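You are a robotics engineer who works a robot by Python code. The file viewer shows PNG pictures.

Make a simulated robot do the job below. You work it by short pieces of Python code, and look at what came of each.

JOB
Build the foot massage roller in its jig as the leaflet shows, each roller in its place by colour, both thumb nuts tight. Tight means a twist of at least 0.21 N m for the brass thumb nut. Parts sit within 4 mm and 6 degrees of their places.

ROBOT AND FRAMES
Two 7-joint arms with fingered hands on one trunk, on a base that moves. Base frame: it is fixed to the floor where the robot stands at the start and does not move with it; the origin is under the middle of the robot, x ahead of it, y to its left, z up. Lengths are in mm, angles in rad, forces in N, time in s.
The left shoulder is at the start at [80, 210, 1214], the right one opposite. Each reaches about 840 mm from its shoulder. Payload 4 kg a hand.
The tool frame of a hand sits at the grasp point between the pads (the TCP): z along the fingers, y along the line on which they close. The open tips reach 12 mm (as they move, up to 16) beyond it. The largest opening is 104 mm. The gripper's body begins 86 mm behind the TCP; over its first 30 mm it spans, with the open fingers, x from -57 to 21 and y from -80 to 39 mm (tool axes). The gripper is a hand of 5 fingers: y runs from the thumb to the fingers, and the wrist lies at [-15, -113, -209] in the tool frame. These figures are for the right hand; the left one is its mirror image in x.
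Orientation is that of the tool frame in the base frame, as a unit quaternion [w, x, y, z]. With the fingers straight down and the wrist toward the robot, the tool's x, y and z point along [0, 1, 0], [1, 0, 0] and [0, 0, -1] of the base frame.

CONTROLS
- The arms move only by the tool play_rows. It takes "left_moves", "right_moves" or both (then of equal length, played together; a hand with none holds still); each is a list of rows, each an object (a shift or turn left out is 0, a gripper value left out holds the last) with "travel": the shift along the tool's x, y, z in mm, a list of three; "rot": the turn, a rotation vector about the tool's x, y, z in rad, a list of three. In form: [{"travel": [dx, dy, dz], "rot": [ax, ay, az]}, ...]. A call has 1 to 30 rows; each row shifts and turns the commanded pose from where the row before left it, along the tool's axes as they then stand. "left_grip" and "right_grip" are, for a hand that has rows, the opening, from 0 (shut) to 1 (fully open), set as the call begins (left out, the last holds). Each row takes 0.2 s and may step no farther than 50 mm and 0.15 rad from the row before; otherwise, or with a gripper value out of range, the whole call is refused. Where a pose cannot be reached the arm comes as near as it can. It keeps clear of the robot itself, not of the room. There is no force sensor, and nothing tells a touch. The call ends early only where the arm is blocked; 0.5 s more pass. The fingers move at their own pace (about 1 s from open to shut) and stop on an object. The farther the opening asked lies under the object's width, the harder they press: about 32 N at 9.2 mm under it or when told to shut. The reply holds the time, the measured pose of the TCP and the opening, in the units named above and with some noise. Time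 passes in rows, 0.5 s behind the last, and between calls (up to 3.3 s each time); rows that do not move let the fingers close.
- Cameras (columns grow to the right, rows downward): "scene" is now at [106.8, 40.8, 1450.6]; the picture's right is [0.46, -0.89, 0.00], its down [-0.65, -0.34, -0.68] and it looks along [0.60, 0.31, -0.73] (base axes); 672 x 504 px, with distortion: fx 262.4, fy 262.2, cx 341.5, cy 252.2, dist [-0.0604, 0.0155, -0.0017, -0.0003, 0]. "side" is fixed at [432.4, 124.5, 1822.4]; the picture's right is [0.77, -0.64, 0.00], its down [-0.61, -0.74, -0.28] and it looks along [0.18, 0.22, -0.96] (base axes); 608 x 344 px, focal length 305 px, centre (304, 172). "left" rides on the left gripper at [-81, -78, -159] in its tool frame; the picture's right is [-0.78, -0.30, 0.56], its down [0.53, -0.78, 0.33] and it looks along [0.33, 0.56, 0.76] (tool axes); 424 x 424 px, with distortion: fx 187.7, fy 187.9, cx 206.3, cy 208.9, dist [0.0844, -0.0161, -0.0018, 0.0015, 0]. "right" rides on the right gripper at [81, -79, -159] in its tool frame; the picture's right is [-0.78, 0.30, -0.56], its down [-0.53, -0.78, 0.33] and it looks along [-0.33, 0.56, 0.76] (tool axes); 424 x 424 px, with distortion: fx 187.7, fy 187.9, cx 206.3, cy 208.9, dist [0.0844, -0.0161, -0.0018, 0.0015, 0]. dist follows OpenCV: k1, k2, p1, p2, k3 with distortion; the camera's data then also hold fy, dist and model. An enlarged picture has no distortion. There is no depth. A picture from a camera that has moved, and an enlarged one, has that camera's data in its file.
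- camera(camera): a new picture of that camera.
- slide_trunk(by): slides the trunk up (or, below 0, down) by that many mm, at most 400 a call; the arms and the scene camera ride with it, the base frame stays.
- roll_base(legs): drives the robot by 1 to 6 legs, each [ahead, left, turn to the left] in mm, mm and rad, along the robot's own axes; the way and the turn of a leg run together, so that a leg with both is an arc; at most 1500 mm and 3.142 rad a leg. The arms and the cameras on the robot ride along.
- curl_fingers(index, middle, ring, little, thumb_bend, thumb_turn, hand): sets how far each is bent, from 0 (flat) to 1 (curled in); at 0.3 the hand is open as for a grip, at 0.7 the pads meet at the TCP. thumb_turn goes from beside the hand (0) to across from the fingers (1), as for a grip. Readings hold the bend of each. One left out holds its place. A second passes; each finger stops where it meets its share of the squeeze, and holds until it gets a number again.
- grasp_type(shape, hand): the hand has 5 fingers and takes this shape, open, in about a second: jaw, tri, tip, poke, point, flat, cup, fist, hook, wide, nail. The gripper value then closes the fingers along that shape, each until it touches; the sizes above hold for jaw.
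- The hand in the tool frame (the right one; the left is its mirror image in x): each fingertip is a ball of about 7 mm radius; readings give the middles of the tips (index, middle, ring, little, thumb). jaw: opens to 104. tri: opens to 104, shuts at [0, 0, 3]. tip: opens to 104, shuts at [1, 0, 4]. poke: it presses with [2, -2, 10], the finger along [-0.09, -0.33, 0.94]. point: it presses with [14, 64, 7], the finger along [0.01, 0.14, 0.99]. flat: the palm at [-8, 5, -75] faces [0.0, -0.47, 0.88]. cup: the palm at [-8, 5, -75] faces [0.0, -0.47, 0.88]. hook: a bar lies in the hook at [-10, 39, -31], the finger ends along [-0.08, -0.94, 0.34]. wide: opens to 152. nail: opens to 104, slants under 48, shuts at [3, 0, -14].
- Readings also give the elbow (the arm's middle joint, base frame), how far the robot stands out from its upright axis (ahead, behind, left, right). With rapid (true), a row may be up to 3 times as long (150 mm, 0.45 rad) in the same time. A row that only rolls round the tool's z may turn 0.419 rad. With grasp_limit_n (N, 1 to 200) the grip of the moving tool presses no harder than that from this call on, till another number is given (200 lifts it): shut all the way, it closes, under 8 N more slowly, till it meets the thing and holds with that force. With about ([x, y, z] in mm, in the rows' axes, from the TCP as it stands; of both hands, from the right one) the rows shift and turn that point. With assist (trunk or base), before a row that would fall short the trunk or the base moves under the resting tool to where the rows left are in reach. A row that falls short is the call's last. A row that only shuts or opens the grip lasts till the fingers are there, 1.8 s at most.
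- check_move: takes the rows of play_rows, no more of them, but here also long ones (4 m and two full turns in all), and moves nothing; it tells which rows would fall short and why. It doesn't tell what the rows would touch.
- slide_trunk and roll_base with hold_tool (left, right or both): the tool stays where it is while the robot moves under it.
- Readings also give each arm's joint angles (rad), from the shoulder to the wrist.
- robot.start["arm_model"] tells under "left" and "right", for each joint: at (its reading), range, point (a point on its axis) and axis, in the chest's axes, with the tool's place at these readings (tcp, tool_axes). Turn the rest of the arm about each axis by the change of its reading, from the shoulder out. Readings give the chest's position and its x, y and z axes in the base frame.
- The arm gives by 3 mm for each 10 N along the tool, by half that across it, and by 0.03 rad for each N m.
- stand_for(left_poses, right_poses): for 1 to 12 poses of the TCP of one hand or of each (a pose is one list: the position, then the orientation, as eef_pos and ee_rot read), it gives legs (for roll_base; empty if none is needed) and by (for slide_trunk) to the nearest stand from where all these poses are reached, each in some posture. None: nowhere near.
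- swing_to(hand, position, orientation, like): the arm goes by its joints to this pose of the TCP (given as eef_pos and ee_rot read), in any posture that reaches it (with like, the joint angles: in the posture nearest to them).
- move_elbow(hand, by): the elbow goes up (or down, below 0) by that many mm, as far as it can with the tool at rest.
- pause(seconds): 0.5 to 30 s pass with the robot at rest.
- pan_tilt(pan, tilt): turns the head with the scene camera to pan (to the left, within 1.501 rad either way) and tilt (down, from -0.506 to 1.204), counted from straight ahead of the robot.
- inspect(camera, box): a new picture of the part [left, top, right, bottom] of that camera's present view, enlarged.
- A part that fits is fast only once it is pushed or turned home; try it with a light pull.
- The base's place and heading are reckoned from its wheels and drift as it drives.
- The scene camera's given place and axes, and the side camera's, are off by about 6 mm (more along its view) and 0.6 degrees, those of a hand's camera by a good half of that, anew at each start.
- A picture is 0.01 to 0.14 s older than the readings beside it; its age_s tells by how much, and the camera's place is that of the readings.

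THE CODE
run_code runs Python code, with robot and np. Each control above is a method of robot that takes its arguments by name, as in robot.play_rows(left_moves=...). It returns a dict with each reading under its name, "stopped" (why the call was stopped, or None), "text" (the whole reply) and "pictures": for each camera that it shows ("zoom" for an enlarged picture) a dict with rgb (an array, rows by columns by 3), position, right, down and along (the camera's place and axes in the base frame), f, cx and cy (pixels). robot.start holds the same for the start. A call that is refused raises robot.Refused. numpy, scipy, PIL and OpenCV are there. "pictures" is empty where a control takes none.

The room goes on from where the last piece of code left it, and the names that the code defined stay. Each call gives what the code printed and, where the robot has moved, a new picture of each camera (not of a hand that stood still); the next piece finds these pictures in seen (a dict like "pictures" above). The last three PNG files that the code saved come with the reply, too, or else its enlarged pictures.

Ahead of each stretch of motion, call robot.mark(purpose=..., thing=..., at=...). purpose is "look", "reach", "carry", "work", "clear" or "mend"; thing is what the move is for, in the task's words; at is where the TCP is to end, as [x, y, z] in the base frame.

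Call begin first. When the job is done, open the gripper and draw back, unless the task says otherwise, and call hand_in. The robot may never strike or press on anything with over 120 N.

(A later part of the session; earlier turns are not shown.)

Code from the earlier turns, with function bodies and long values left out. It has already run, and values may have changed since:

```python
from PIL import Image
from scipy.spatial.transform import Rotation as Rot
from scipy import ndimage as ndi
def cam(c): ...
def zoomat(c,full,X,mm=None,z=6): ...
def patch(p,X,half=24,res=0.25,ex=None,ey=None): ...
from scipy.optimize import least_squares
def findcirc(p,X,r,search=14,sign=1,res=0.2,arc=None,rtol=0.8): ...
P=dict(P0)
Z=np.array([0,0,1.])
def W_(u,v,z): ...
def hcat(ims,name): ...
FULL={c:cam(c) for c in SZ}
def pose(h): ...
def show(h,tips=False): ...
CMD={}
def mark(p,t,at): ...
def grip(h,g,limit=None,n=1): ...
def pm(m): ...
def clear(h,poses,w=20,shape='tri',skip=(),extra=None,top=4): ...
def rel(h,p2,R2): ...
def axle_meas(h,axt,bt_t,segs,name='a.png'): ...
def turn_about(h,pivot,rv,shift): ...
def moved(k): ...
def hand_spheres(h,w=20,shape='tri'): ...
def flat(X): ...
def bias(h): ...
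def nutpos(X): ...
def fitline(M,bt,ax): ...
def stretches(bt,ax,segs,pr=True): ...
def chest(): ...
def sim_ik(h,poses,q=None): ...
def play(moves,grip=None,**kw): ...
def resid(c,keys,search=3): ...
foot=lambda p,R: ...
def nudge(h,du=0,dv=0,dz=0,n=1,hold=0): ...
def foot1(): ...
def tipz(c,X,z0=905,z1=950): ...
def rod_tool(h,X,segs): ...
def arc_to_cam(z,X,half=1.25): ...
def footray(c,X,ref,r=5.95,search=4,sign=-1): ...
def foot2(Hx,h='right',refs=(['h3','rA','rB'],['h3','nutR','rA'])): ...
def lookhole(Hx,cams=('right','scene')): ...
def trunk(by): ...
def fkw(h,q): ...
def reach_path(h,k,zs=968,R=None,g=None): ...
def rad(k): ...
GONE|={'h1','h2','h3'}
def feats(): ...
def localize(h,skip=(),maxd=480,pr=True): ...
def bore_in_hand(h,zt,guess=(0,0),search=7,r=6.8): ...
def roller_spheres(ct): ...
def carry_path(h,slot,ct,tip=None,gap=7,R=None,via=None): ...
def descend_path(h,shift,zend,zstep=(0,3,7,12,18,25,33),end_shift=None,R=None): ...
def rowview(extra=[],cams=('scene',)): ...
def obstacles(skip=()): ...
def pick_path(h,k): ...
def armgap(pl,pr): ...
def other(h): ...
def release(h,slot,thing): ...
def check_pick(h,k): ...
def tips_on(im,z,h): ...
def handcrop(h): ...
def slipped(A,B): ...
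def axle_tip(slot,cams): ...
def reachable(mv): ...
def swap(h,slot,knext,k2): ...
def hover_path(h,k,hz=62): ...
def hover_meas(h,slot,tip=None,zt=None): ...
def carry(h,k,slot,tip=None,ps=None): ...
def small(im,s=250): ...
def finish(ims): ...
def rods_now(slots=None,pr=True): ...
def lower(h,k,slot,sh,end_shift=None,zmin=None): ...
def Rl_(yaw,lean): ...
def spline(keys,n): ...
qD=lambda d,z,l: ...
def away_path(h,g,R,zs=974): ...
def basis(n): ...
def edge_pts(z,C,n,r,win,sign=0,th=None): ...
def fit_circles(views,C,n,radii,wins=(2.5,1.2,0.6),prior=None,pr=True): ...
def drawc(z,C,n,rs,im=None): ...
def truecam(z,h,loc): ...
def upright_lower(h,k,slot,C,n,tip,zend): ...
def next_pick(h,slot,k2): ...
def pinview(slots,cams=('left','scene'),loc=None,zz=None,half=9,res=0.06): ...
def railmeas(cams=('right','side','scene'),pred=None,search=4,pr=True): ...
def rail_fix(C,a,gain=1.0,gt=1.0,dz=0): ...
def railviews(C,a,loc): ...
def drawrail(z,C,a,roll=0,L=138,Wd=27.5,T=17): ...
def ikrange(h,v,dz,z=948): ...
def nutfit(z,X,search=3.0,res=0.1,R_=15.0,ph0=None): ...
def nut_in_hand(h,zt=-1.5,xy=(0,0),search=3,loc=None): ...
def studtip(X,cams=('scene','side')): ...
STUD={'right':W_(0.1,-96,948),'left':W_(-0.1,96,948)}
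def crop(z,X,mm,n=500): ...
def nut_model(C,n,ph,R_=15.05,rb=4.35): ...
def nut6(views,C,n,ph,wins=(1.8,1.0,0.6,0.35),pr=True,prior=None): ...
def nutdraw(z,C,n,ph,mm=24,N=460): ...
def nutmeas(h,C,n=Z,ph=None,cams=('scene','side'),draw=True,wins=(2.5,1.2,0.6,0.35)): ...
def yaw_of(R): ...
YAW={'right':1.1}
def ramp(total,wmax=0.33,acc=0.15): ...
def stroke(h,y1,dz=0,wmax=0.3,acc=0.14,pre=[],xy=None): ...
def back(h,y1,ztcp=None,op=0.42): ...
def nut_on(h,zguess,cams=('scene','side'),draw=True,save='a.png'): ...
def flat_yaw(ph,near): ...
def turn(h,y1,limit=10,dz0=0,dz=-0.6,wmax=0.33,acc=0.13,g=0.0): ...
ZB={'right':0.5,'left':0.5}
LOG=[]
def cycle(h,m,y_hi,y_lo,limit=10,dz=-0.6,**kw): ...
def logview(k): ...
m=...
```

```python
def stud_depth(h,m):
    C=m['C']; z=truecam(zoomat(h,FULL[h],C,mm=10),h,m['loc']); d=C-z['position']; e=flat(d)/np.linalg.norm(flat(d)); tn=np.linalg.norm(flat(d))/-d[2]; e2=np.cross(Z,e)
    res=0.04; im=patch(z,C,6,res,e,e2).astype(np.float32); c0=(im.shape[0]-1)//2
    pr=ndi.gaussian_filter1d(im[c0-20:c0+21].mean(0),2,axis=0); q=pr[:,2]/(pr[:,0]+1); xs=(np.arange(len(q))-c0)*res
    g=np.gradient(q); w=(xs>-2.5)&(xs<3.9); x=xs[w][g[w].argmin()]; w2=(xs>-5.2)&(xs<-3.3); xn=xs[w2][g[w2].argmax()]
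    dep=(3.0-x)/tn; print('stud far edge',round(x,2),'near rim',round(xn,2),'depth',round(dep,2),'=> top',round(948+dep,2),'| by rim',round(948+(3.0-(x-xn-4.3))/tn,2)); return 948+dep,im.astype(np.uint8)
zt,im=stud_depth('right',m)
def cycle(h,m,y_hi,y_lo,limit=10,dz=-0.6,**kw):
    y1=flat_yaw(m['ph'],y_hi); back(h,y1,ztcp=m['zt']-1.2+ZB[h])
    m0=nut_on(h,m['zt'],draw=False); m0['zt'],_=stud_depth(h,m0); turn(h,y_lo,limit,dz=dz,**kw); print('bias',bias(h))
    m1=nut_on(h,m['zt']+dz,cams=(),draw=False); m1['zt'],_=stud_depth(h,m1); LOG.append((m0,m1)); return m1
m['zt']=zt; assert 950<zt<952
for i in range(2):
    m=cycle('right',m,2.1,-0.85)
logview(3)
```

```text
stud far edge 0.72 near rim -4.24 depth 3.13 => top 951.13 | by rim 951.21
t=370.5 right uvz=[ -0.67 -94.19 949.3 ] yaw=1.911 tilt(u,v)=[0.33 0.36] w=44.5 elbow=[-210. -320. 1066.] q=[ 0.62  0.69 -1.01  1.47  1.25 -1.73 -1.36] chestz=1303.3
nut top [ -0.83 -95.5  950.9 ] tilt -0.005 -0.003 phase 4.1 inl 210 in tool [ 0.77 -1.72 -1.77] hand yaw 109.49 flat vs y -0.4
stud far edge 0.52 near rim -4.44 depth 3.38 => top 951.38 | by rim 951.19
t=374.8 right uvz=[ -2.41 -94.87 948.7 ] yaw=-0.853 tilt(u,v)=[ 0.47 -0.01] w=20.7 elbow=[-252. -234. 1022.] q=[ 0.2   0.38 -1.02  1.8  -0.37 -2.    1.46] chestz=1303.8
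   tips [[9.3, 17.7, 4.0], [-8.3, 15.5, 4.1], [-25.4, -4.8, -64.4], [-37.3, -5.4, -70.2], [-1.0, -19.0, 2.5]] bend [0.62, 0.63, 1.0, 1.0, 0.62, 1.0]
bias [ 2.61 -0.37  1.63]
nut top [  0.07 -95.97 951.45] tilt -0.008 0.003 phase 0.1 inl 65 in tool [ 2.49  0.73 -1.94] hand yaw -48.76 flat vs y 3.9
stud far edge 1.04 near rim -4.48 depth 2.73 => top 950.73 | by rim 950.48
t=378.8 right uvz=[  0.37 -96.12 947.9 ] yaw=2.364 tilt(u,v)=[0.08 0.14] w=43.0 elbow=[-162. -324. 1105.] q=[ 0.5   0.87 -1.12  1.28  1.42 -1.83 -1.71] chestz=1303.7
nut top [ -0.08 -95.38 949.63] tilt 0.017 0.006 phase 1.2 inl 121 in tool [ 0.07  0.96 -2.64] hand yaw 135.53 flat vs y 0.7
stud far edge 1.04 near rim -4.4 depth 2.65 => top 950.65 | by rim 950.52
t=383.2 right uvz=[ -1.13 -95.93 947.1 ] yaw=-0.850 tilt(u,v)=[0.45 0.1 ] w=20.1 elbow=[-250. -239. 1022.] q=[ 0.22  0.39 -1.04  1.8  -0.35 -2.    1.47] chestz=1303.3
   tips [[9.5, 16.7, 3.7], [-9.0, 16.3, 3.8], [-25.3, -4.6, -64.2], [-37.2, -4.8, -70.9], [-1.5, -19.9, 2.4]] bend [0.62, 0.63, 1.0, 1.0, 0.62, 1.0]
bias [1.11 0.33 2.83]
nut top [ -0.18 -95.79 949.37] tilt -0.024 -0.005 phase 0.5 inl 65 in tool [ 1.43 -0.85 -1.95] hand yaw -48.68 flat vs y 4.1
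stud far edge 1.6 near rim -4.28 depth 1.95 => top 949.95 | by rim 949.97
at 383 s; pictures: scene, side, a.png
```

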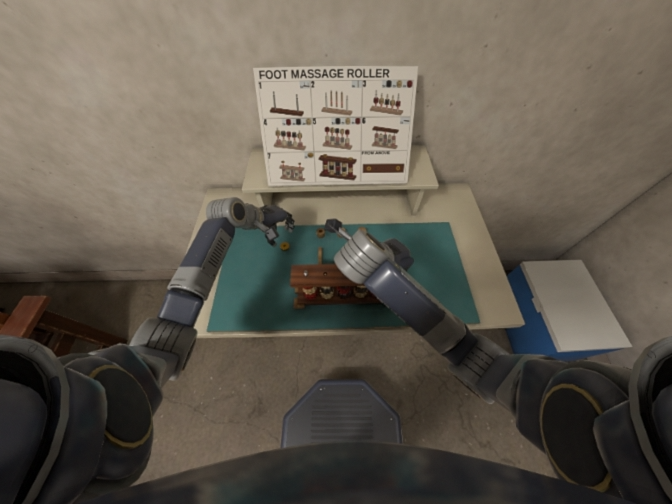

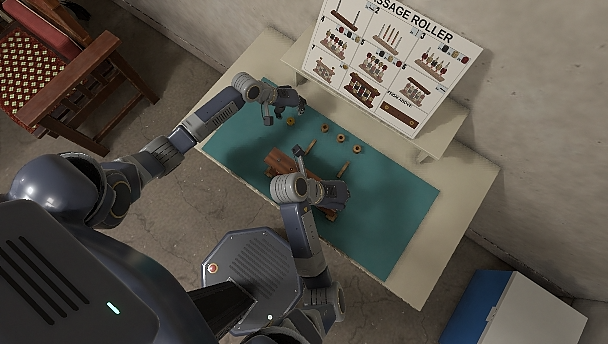

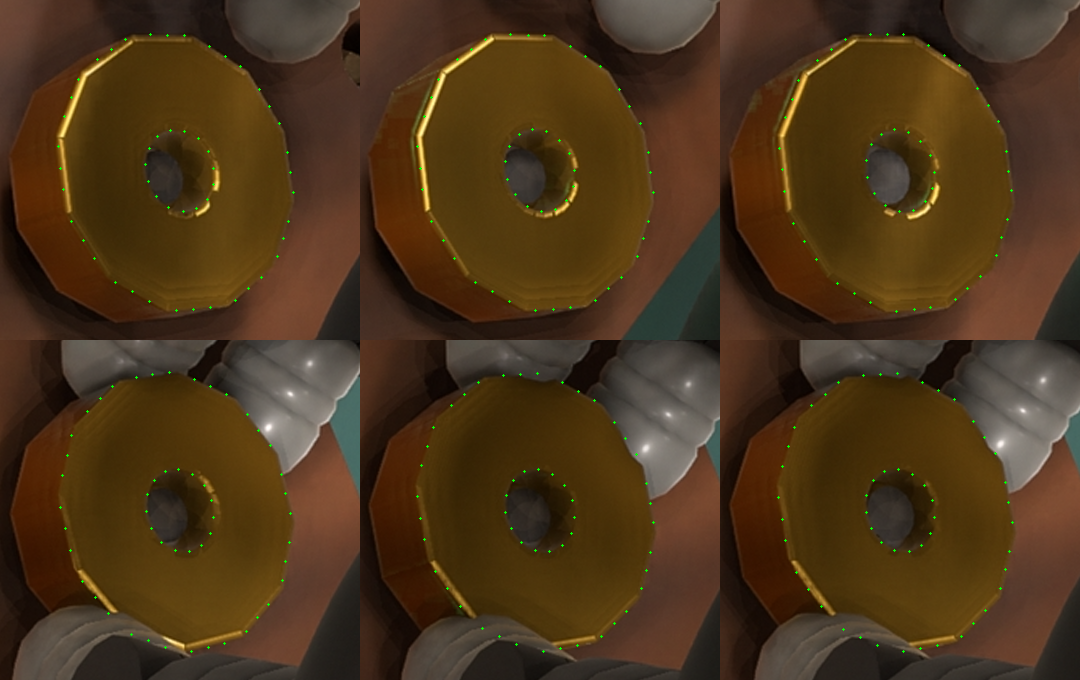

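```python
ZB['right']=1.4
m=cycle('right',m,2.1,-0.85,dz=-0.5)
logview(2)
```

```text
t=386.9 right uvz=[  0.03 -94.27 947.2 ] yaw=1.840 tilt(u,v)=[0.11 0.34] w=44.9 elbow=[-212. -339. 1075.] q=[ 0.7   0.73 -1.14  1.49  1.31 -1.63 -1.29] chestz=1303.9
nut top [ -0.42 -95.4  949.66] tilt -0.013 0.006 phase 0.1 inl 209 in tool [ 0.45 -1.29 -2.13] hand yaw 105.47 flat vs y -0.4
stud far edge 1.44 near rim -4.36 depth 2.12 => top 950.12 | by rim 950.03
t=390.9 right uvz=[ -0.4 -95.5 947. ] yaw=-0.856 tilt(u,v)=[0.11 0.03] w=20.6 elbow=[-247. -240. 1023.] q=[ 0.22  0.39 -1.05  1.8  -0.34 -2.    1.48] chestz=1303.5
   tips [[10.1, 16.1, 4.0], [-8.8, 17.0, 2.7], [-25.6, -5.1, -65.2], [-37.4, -6.4, -71.7], [0.4, -20.4, 3.3]] bend [0.63, 0.62, 1.0, 1.0, 0.61, 1.0]
bias [ 0.51 -0.27  2.65]
nut top [ -0.34 -95.75 949.16] tilt -0.026 -0.0 phase 27.1 inl 62 in tool [ 0.4  -2.78 -2.5 ] hand yaw -48.94 flat vs y 1.1
stud far edge 1.96 near rim -4.0 depth 1.44 => top 949.44 | by rim 949.86
at 391 s; pictures: scene, side, a.png
```

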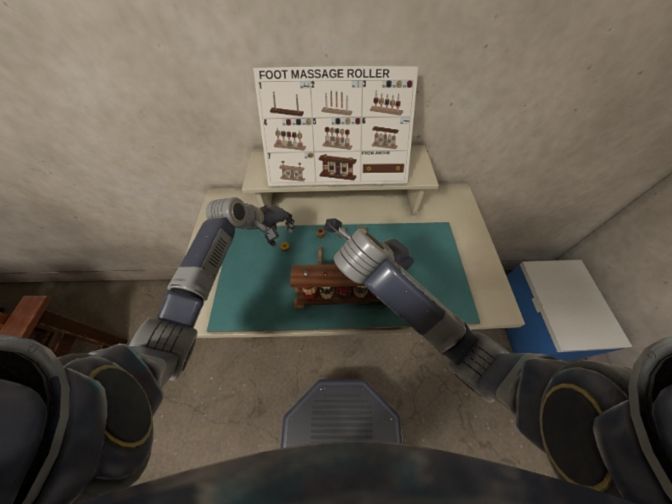

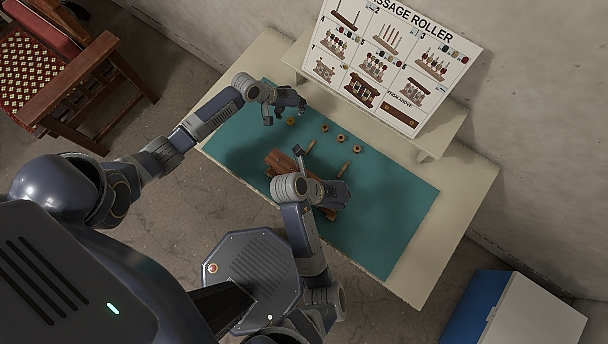

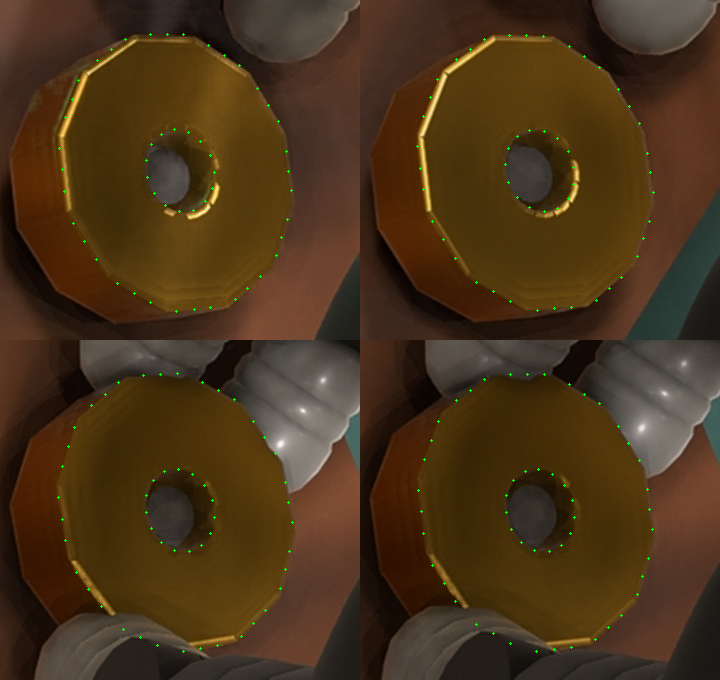

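```python
ZB['right']=1.6
m=cycle('right',m,2.1,-0.85,dz=-0.4)
logview(2)
```

```text
t=394.9 right uvz=[ -0.01 -95.19 946.9 ] yaw=2.306 tilt(u,v)=[0.06 0.25] w=43.2 elbow=[-162. -339. 1112.] q=[ 0.55  0.9  -1.2   1.3   1.47 -1.76 -1.66] chestz=1303.9
nut top [ -0.03 -95.59 948.89] tilt 0.006 -0.001 phase 28.2 inl 132 in tool [-0.01  0.23 -3.09] hand yaw 132.25 flat vs y 0.9
stud far edge 1.8 near rim -4.16 depth 1.63 => top 949.63 | by rim 949.82
t=399.2 right uvz=[  0.04 -95.41 946.5 ] yaw=-0.849 tilt(u,v)=[0.22 0.05] w=20.6 elbow=[-246. -241. 1023.] q=[ 0.23  0.4  -1.07  1.79 -0.34 -2.    1.48] chestz=1304.5
   tips [[8.0, 16.2, 4.0], [-9.3, 18.1, 4.1], [-25.3, -4.3, -65.5], [-37.8, -4.3, -71.0], [0.0, -20.2, 2.8]] bend [0.62, 0.62, 1.0, 1.0, 0.61, 1.0]
bias [ 0.11 -0.47  2.94]
nut top [ -0.19 -95.17 949.3 ] tilt -0.029 -0.013 phase 29.0 inl 62 in tool [ 0.68 -0.75 -3.36] hand yaw -48.55 flat vs y 2.5
stud far edge 2.44 near rim -4.32 depth 0.77 => top 948.77 | by rim 948.74
at 399 s; pictures: scene, side, a.png
```

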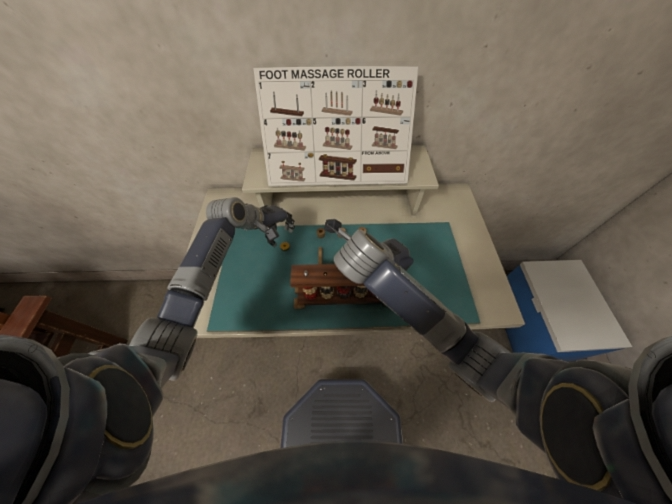

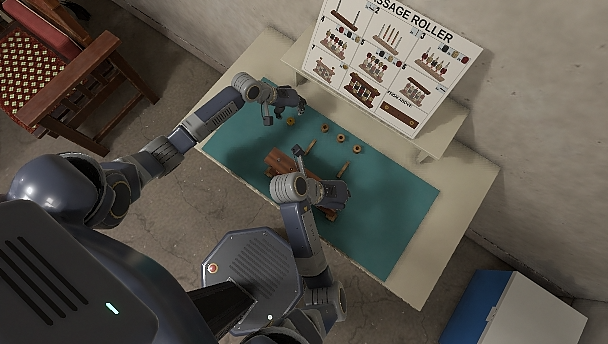

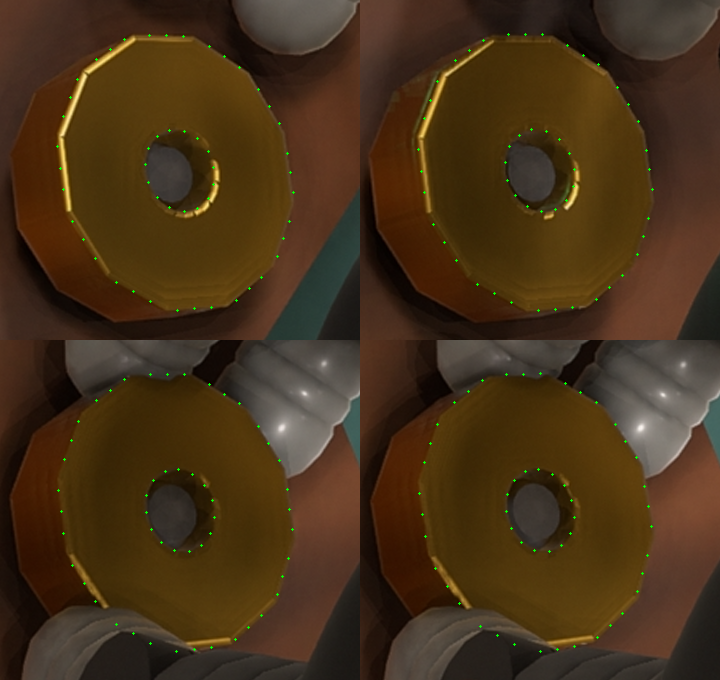

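```python
def step(h,dy,m,limit=None,dz=0,wmax=0.25,acc=0.13,cams=('scene',),close=False):
    a,b=CMD[h]; y1=YAW[h]+dy; ps=stroke(h,y1,dz=dz,wmax=wmax,acc=acc,pre=[(a,b)]*3 if close else [])
    assert reachable({h:ps}); mark('work',h+' thumb nut',ps[-1][0])
    play({h:ps},{h:0.0} if close else None,**({} if limit is None else {'grasp_limit_n':limit})); YAW[h]=y1; show(h,True)
    m1=nut_on(h,m['zt'],cams=cams,draw=False); m1['zt'],_=stud_depth(h,m1)
    print('  commanded',round(np.degrees(y1),2),'hand',round(np.degrees(m1['yaw']),2),'nut phase change',round((np.degrees(m1['ph']-m['ph'])+15)%30-15,1),'(free would be',round((np.degrees(dy)+15)%30-15,1),')'); return m1
h='right'; back(h,flat_yaw(m['ph'],2.0),ztcp=949.0)
m0=nut_on(h,m['zt'],draw=False); m0['zt'],_=stud_depth(h,m0)
m=step(h,-0.79,m0,10,close=True); hcat([m0['ims'][0],m['ims'][0]],'a.png')
```

```text
t=402.8 right uvz=[ -0.56 -94.94 946.4 ] yaw=1.817 tilt(u,v)=[0.12 0.23] w=43.1 elbow=[-213. -352. 1083.] q=[ 0.74  0.77 -1.21  1.5   1.35 -1.58 -1.26] chestz=1304.4
nut top [ -0.45 -95.45 948.37] tilt -0.015 -0.003 phase 27.9 inl 226 in tool [-0.14 -0.5  -2.49] hand yaw 104.14 flat vs y -1.2
stud far edge 2.28 near rim -3.8 depth 0.98 => top 948.98 | by rim 949.67
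t=405.5 right uvz=[ -0.47 -95.38 945.9 ] yaw=1.029 tilt(u,v)=[-0.14  0.56] w=20.0 elbow=[-297. -319. 1034.] q=[ 1.02  0.47 -1.3   1.84  0.85 -1.39 -0.59] chestz=1304.0
   tips [[8.8, 15.8, 3.5], [-9.1, 17.4, 4.1], [-25.1, -5.9, -64.5], [-37.0, -5.7, -70.9], [-1.5, -20.8, 3.1]] bend [0.63, 0.63, 1.0, 1.0, 0.62, 1.0]
nut top [  0.18 -95.67 947.82] tilt -0.01 0.023 phase 21.0 inl 135 in tool [-1.25  0.44 -1.3 ] hand yaw 59.04 flat vs y 6.9
stud far edge 2.52 near rim -4.04 depth 0.66 => top 948.66 | by rim 949.02
  commanded 58.73 hand 59.04 nut phase change -7.0 (free would be 14.7 )
at 406 s; pictures: scene, right, side, a.png
```

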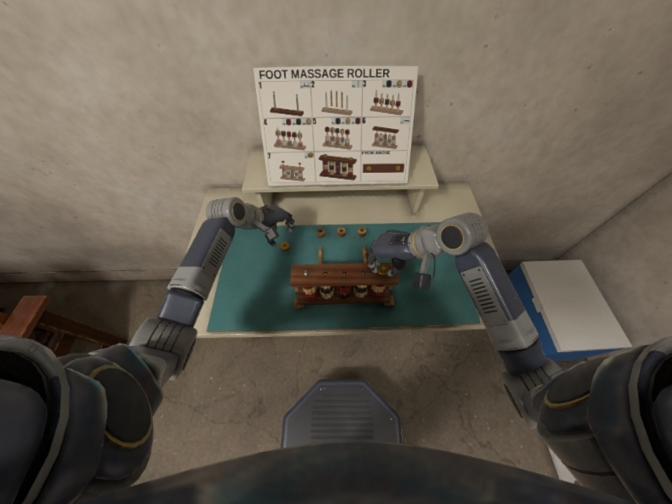

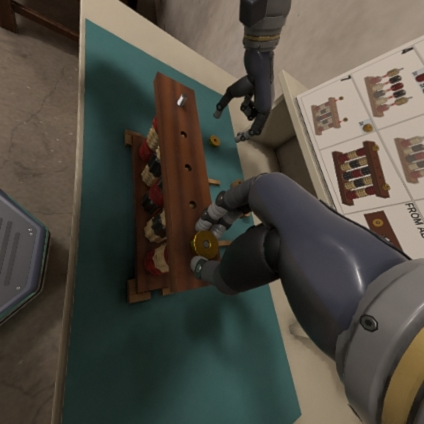

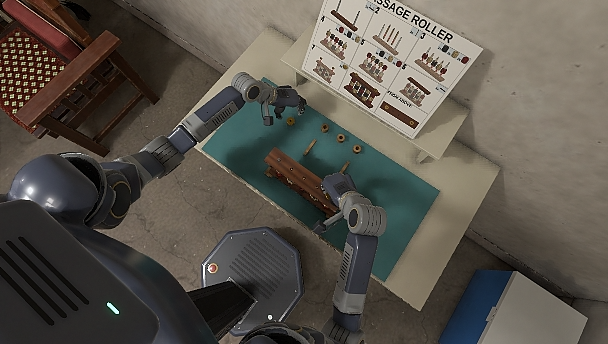

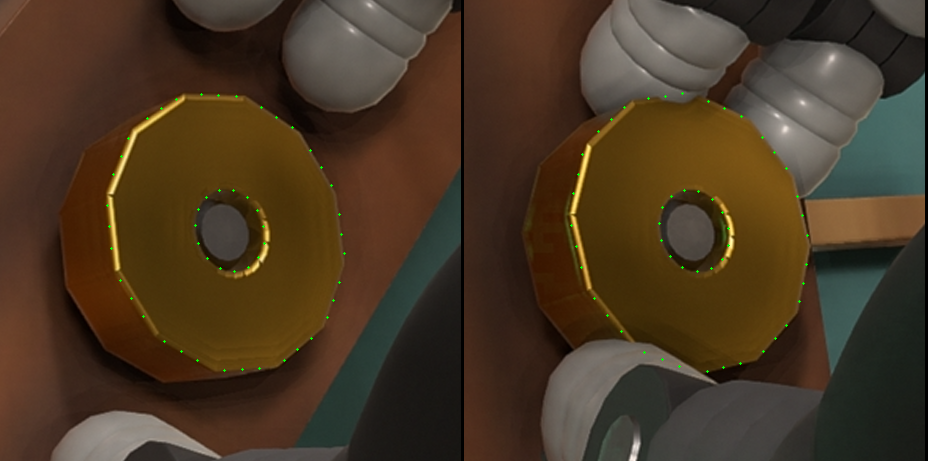

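```python
m0=m; m=step(h,-0.79,m0); hcat([m0['ims'][0],m['ims'][0]],'a.png')
```

```text
t=407.2 right uvz=[  0.92 -93.26 946.2 ] yaw=0.240 tilt(u,v)=[0.   0.16] w=19.9 elbow=[-353. -223. 1004.] q=[ 1.08  0.09 -1.41  2.02  0.04 -1.39  0.09] chestz=1302.9
   tips [[8.6, 13.2, 3.3], [-8.9, 18.2, 3.4], [-25.7, -4.0, -66.0], [-36.6, -5.0, -70.1], [-2.2, -19.6, 2.9]] bend [0.65, 0.62, 1.0, 1.0, 0.62, 1.0]
nut top [ -1.   -95.9  948.54] tilt -0.002 0.011 phase 27.0 inl 65 in tool [-1.77 -1.13 -2.91] hand yaw 13.5 flat vs y -1.5
stud far edge 2.52 near rim -4.08 depth 0.65 => top 948.65 | by rim 948.94
  commanded 13.47 hand 13.5 nut phase change 6.0 (free would be 14.7 )
at 407 s; pictures: scene, right, side, a.png
```

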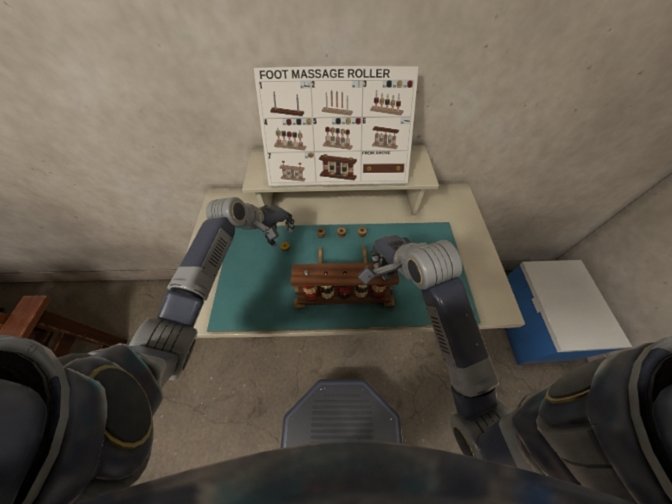

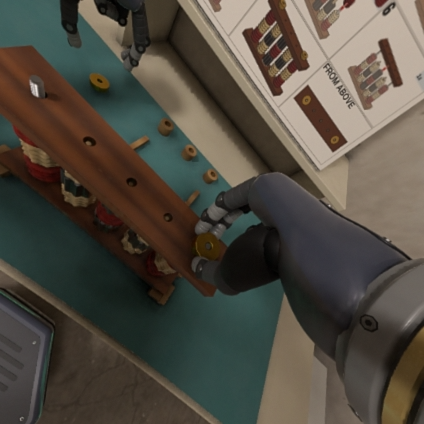

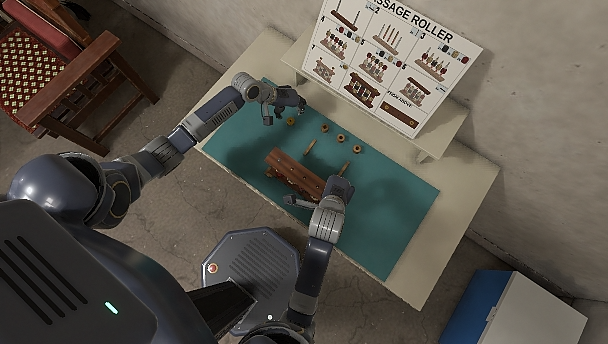

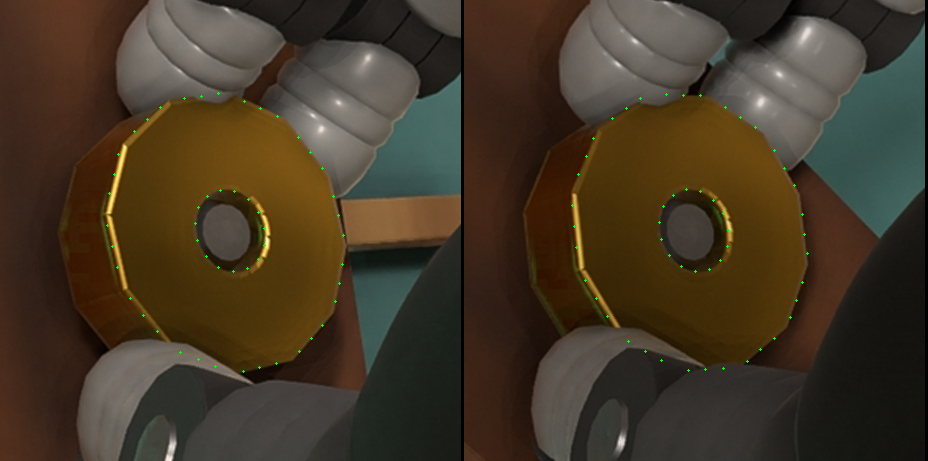

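```python
m0=m; m=step(h,-0.35,m0); hcat([m0['ims'][0],m['ims'][0]],'a.png')
```

```text
t=408.3 right uvz=[ -0.05 -91.46 946.1 ] yaw=-0.117 tilt(u,v)=[0.19 0.13] w=19.7 elbow=[-338. -236. 1006.] q=[ 0.83  0.14 -1.36  2.   -0.24 -1.5   0.61] chestz=1303.6
   tips [[9.1, 12.1, 2.5], [-8.9, 18.2, 3.4], [-25.7, -4.0, -66.0], [-36.6, -5.0, -70.1], [5.1, -16.6, 2.9]] bend [0.67, 0.62, 1.0, 1.0, 0.62, 0.99]
nut top [ -1.79 -95.57 949.07] tilt -0.048 -0.014 phase 22.1 inl 43 in tool [-4.78 -2.14 -2.74] hand yaw -6.89 flat vs y 14.0
stud far edge 2.72 near rim -3.92 depth 0.37 => top 948.37 | by rim 948.87
  commanded -6.59 hand -6.89 nut phase change -4.9 (free would be 9.9 )
at 408 s; pictures: scene, right, side, a.png
```

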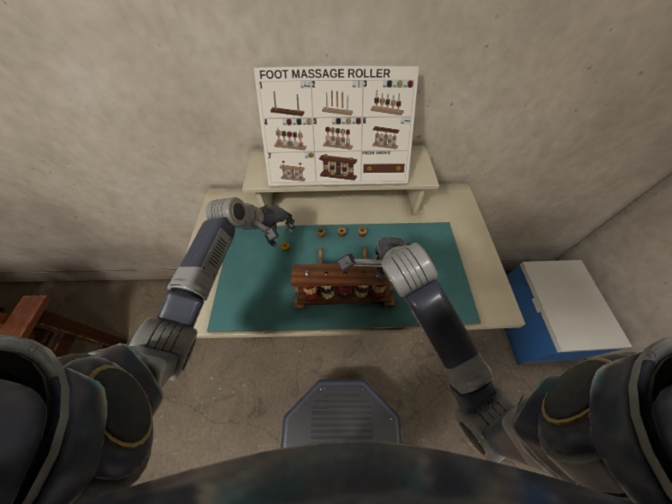

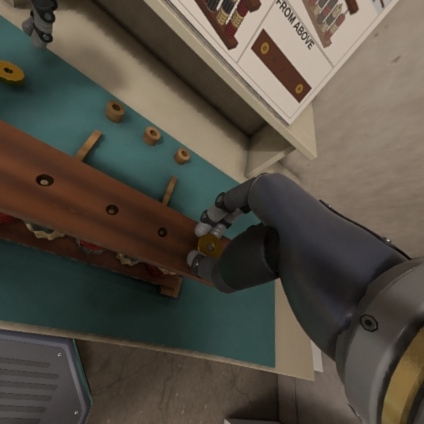

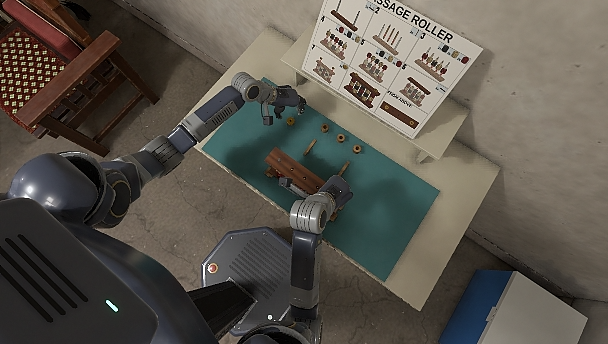

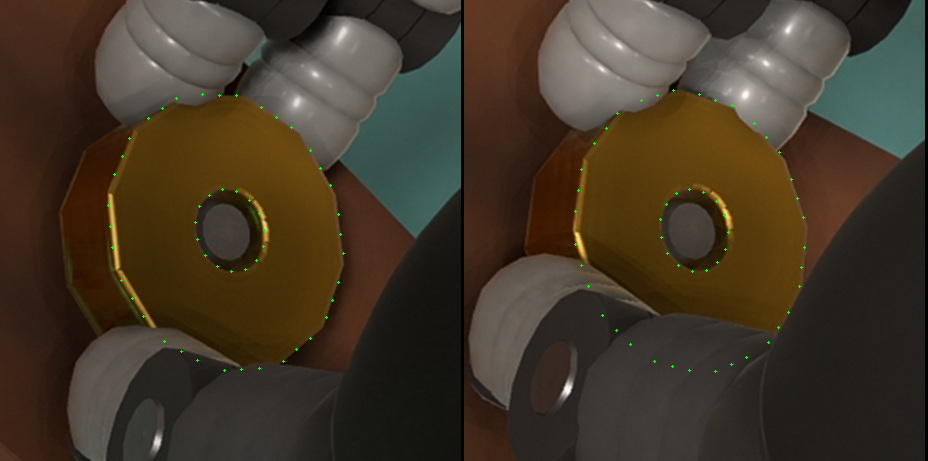

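```python
def rays_tool(h,keys=None):
    """directions (tool frame) to the known circles"""
    p,R=pose(h); FULL[h]=cam(h); out={}
    for k in (keys or feats()):
        X=P[k]; d=X-FULL[h]['position']
        if np.linalg.norm(d)>520 or -d[2]/np.linalg.norm(d)<0.4: continue
        z=zoomat(h,FULL[h],X,mm=14)
        if z is None: continue
        f=findcirc(z,X,rad(k),5,res=0.125)
        if f and f['inl']>0.6 and f['score']>0.7 and abs(f['r']-rad(k))<0.45:
            dd=f['W']-z['position']; out[k]=(R.T@(z['position']-p),R.T@dd/np.linalg.norm(dd))
    return dict(p=p,R=R,rays=out)
def solve_pose(A,keys):
    def res(x):
        R=Rot.from_rotvec(x[:3]).as_matrix()@A['R']; p=A['p']+x[3:]
        return np.concatenate([np.cross(P[k]-p-R@A['rays'][k][0],R@A['rays'][k][1])/0.07 for k in keys]+[x[:3]/0.01,x[3:]/4])
    f=least_squares(res,np.zeros(6),x_scale=[.002]*3+[1]*3); sd=np.sqrt(np.diag(np.linalg.inv(f.jac.T@f.jac)))
    return A['p']+f.x[3:],Rot.from_rotvec(f.x[:3]).as_matrix()@A['R'],sd
def springback(A,B):
    keys=[k for k in A['rays'] if k in B['rays']]; pa,Ra,sd=solve_pose(A,keys); pb,Rb,_=solve_pose(B,keys)
    rv=Rot.from_matrix(Ra.T@Rb).as_rotvec(); print('change in tool axes: shift',(Ra.T@(pb-pa)).round(2),'rot',(rv*1000).round(1),'mrad; sd',(sd[:3]*1000).round(1),keys); return rv
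A=rays_tool(h); grip(h,0.42); show(h); B=rays_tool(h); springback(A,B)
m1=nut_on(h,948.5,draw=False); m1['zt']=948.5
back(h,flat_yaw(m1['ph'],1.15),ztcp=949.3)
m=nut_on(h,948.5,draw=False); m['zt'],_=stud_depth(h,m); print(bias(h)); hcat([m1['ims'][0]]+m['ims'][:2],'a.png')
```

```text
t=410.4 right uvz=[ -0.31 -95.94 946.4 ] yaw=-0.116 tilt(u,v)=[ 0.22 -0.12] w=43.5 elbow=[-336. -233. 1007.] q=[ 0.85  0.13 -1.37  2.   -0.24 -1.5   0.59] chestz=1302.5
change in tool axes: shift [-4.36 -2.32  0.25] rot [-1.4 -5.1 -1.4] mrad; sd [0.4 0.3 0.2] ['nutL', 'r2', 'r3', 'r4', 'HB1', 'HB2', 'HB3']
nut top [ -1.04 -96.23 948.1 ] tilt -0.025 0.008 phase 22.1 inl 90 in tool [-0.98  0.89 -2.05] hand yaw -6.8 flat vs y 13.9
t=412.2 right uvz=[  0.17 -96.48 946.8 ] yaw=1.176 tilt(u,v)=[ 0.22 -0.07] w=43.5 elbow=[-284. -331. 1041.] q=[ 0.98  0.54 -1.29  1.79  0.97 -1.41 -0.71] chestz=1304.0
nut top [ -1.05 -96.26 949.34] tilt -0.003 0.003 phase 22.2 inl 196 in tool [ 0.33 -0.66 -2.29] hand yaw 67.52 flat vs y -0.4
stud far edge 2.32 near rim -4.08 depth 0.93 => top 948.93 | by rim 949.22
[-0.29  0.53  2.5 ]
at 412 s; pictures: scene, right, side, a.png
```

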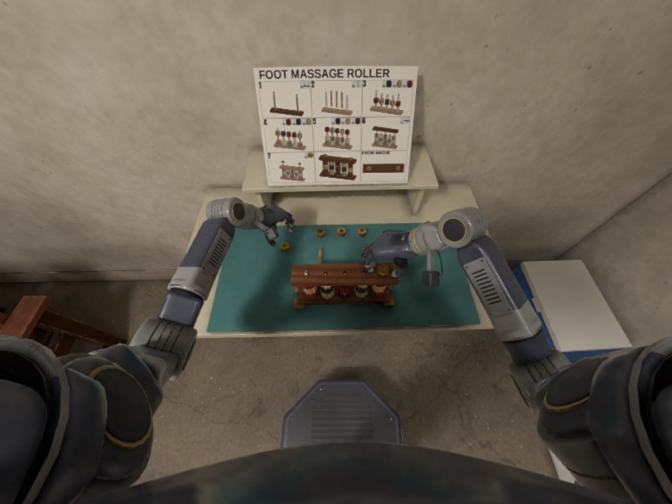

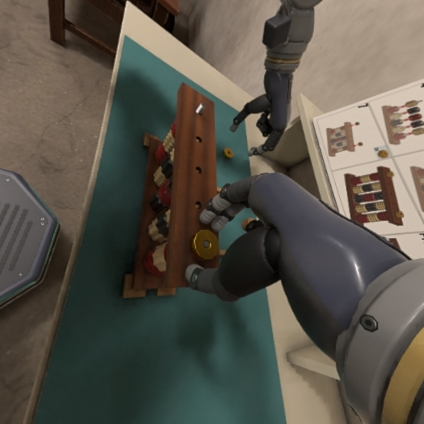

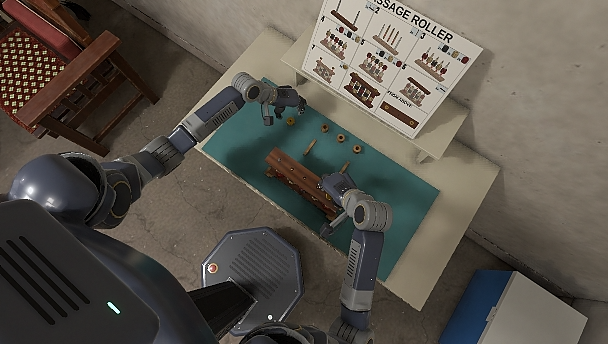

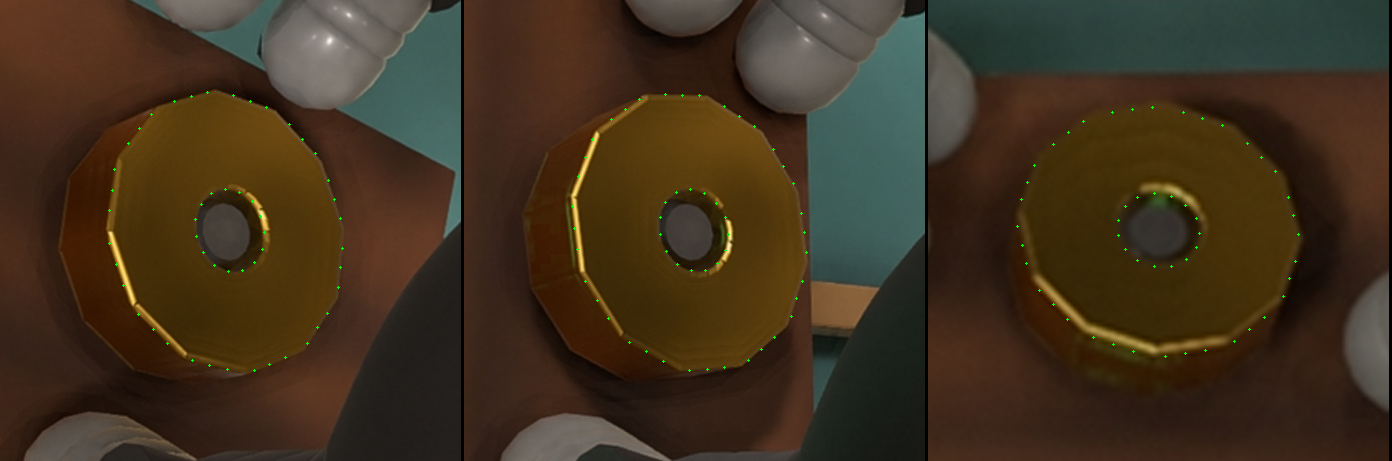

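```python
STUD['right']=W_(-0.7,-96.1,948)
m0=m; m=step(h,-0.21,m0,20,close=True,acc=0.11); hcat([m0['ims'][0]]+m['ims'][:2],'a.png')
```

```text
t=414.7 right uvz=[ -0.89 -95.79 945.6 ] yaw=0.962 tilt(u,v)=[-0.26  0.25] w=19.1 elbow=[-306. -316. 1029.] q=[ 1.05  0.44 -1.33  1.86  0.8  -1.38 -0.53] chestz=1304.3
   tips [[9.5, 14.5, 3.0], [-8.1, 18.4, 3.7], [-25.6, -5.7, -65.2], [-37.2, -5.6, -69.4], [-4.3, -19.4, 2.6]] bend [0.65, 0.61, 1.0, 1.0, 0.62, 1.0]
nut top [ -0.75 -96.01 948.68] tilt -0.007 0.01 phase 21.7 inl 125 in tool [-1.32  0.55 -3.57] hand yaw 55.3 flat vs y 11.4
stud far edge 2.48 near rim -4.6 depth 0.7 => top 948.7 | by rim 948.3
  commanded 55.12 hand 55.3 nut phase change -0.4 (free would be -12.0 )
at 415 s; pictures: scene, right, side, a.png
```

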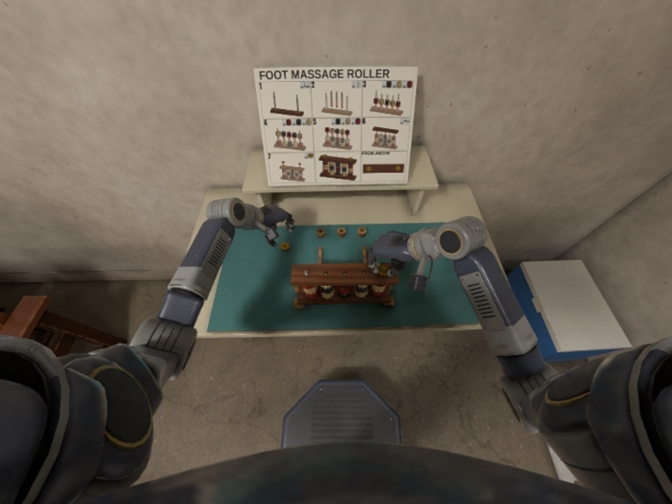

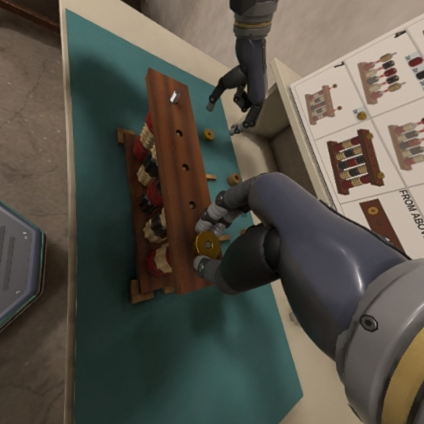

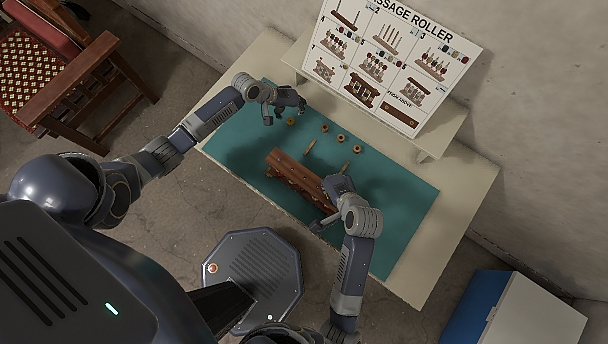

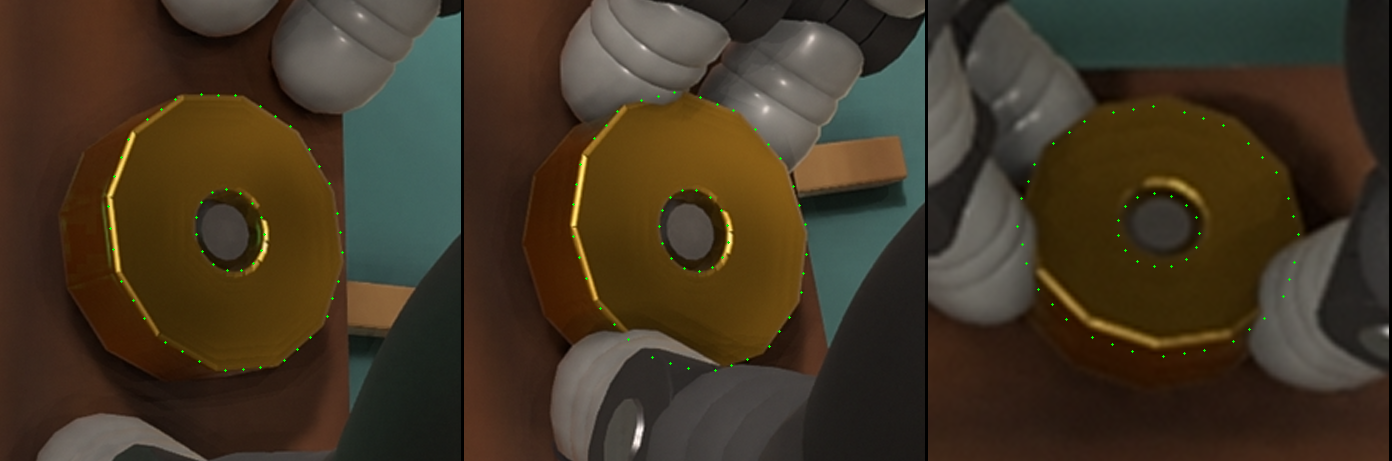

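```python
def frame_state(pr=True):
    out={}
    for c in('scene','side'):
        r=dict(resid(c,['r2','r3','r4','HB1','HB2','HB3'],search=5)); out[c]={k:v.round(2).tolist() for k,v in r.items()}
    if pr: print(out)
    return out
frame_state()
hcat([zoomat('scene',FULL['scene'],W_(0,0,880),mm=110)['rgb']],'a.png')
```

```text
{'scene': {'r2': [2.02, -0.83], 'r3': [1.5, -0.89], 'r4': [1.01, -0.88], 'HB1': [-0.14, -0.06], 'HB2': [0.04, 0.0], 'HB3': [-0.03, 0.13]}, 'side': {'r2': [2.12, -0.95], 'r3': [1.6, -0.95], 'r4': [1.07, -0.97], 'HB1': [0.06, -0.11], 'HB2': [-0.03, -0.07], 'HB3': [-0.03, -0.06]}}
at 415 s; pictures: a.png
```

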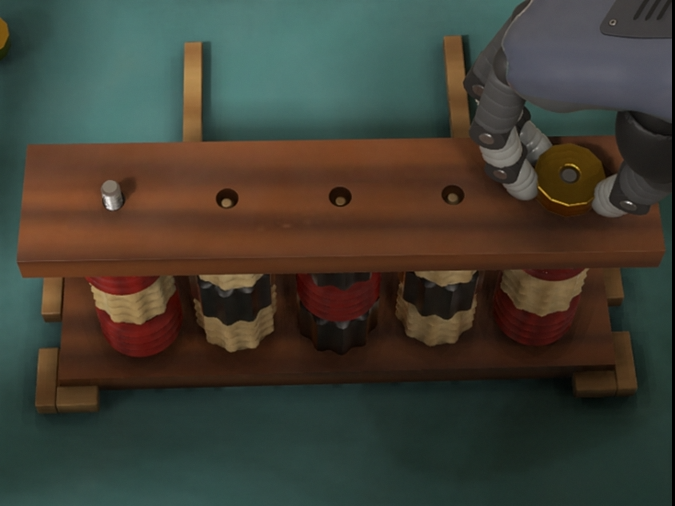

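```python
for k in('r2','r3','r4'): GONE.add(k)
STUD['right']=W_(0.3,-96.5,948)
m0=m; m=step(h,-0.17,m0,60,acc=0.09); frame_state(); hcat([m0['ims'][0]]+m['ims'][:2],'a.png')
```

```text
t=415.5 right uvz=[  1.65 -95.94 945.6 ] yaw=0.792 tilt(u,v)=[0.33 0.34] w=15.7 elbow=[-319. -294. 1021.] q=[ 1.09  0.35 -1.36  1.92  0.63 -1.37 -0.39] chestz=1304.3
   tips [[10.9, 15.7, 3.8], [-3.9, 15.6, 2.7], [-24.9, -4.9, -64.4], [-37.2, -5.6, -69.4], [-2.5, -19.1, 2.6]] bend [0.63, 0.63, 1.0, 1.0, 0.62, 1.0]
nut top [  0.05 -96.64 946.47] tilt -0.021 0.025 phase 21.8 inl 137 in tool [-0.42 -2.04 -0.59] hand yaw 45.45 flat vs y -8.6
stud far edge 2.56 near rim -4.12 depth 0.61 => top 948.61 | by rim 948.85
  commanded 45.38 hand 45.45 nut phase change 0.1 (free would be -9.7 )
{'scene': {'r2': [1.02, -0.64], 'r3': [0.51, -0.74], 'r4': [-0.16, -0.7], 'HB1': [-0.09, -0.18], 'HB2': [0.09, -0.12], 'HB3': [0.02, 0.01]}, 'side': {'r2': [1.04, -0.61], 'r3': [0.46, -0.63], 'r4': [-0.18, -0.59], 'HB1': [0.07, -0.11], 'HB2': [-0.04, -0.07], 'HB3': [-0.03, -0.06]}}
at 415 s; pictures: scene, right, side, a.png
```

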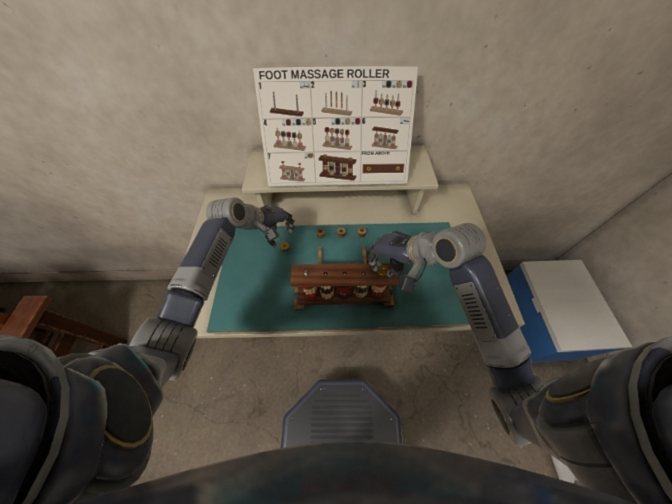

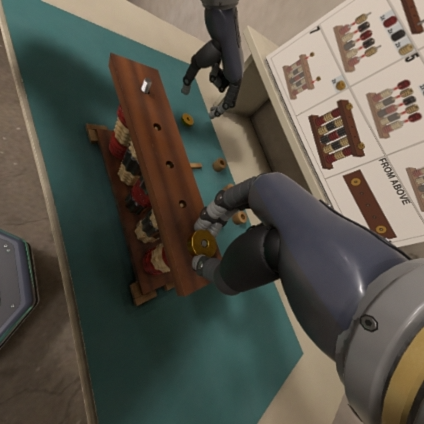

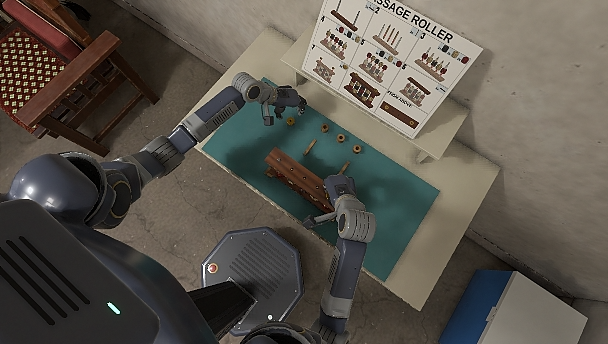

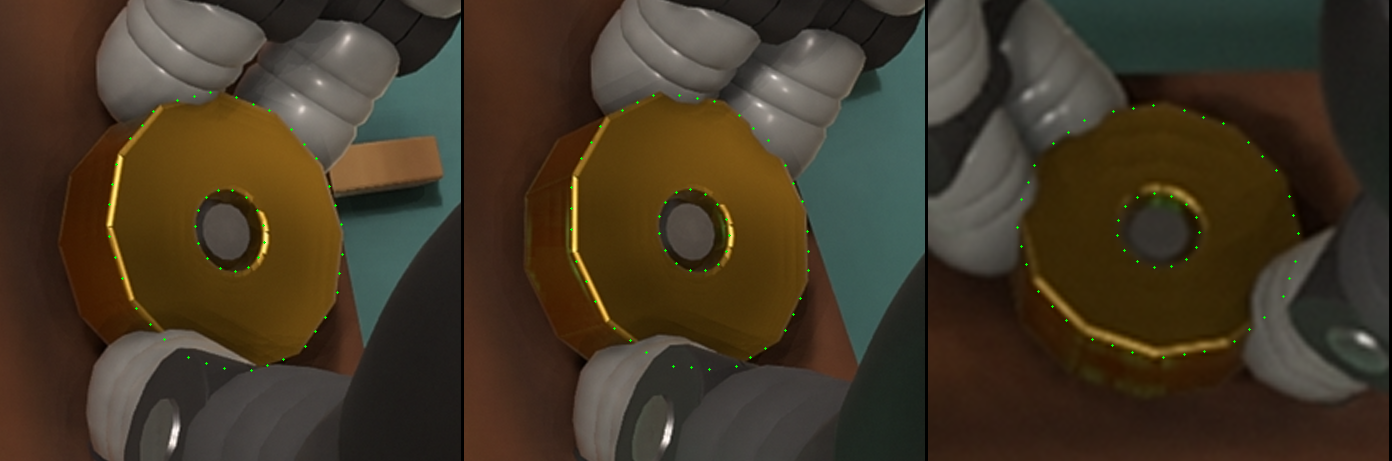

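```python
A0=rays_tool(h,['nutL','HB1','HB2','HB3'])
m0=m; m=step(h,-0.19,m0,acc=0.1); frame_state(); hcat([m0['ims'][0]]+m['ims'][:2],'a.png')
```

```text
t=416.2 right uvz=[  0.41 -96.75 946.4 ] yaw=0.603 tilt(u,v)=[0.39 0.15] w=15.3 elbow=[-336. -266. 1009.] q=[ 1.14  0.24 -1.39  1.97  0.43 -1.37 -0.25] chestz=1303.8
   tips [[11.4, 15.0, 4.1], [-3.2, 16.1, 3.5], [-24.9, -4.9, -64.4], [-37.2, -5.6, -69.4], [-4.4, -17.9, 1.9]] bend [0.64, 0.63, 1.0, 1.0, 0.62, 1.0]
nut top [ -0.38 -96.11 946.97] tilt -0.018 0.018 phase 21.2 inl 133 in tool [ 1.28  0.05 -0.23] hand yaw 34.56 flat vs y 1.6
stud far edge 2.52 near rim -4.16 depth 0.66 => top 948.66 | by rim 948.85
  commanded 34.49 hand 34.56 nut phase change -0.6 (free would be -10.9 )
{'scene': {'r2': [0.9, -0.35], 'r3': [0.31, -0.43], 'r4': [-0.29, -0.42], 'HB1': [-0.09, 0.06], 'HB2': [0.13, 0.11], 'HB3': [0.05, 0.2]}, 'side': {'r2': [0.97, -0.54], 'r3': [0.36, -0.57], 'r4': [-0.32, -0.52], 'HB1': [0.06, -0.11], 'HB2': [-0.03, -0.07], 'HB3': [-0.03, -0.06]}}
at 416 s; pictures: scene, right, side, a.png
```

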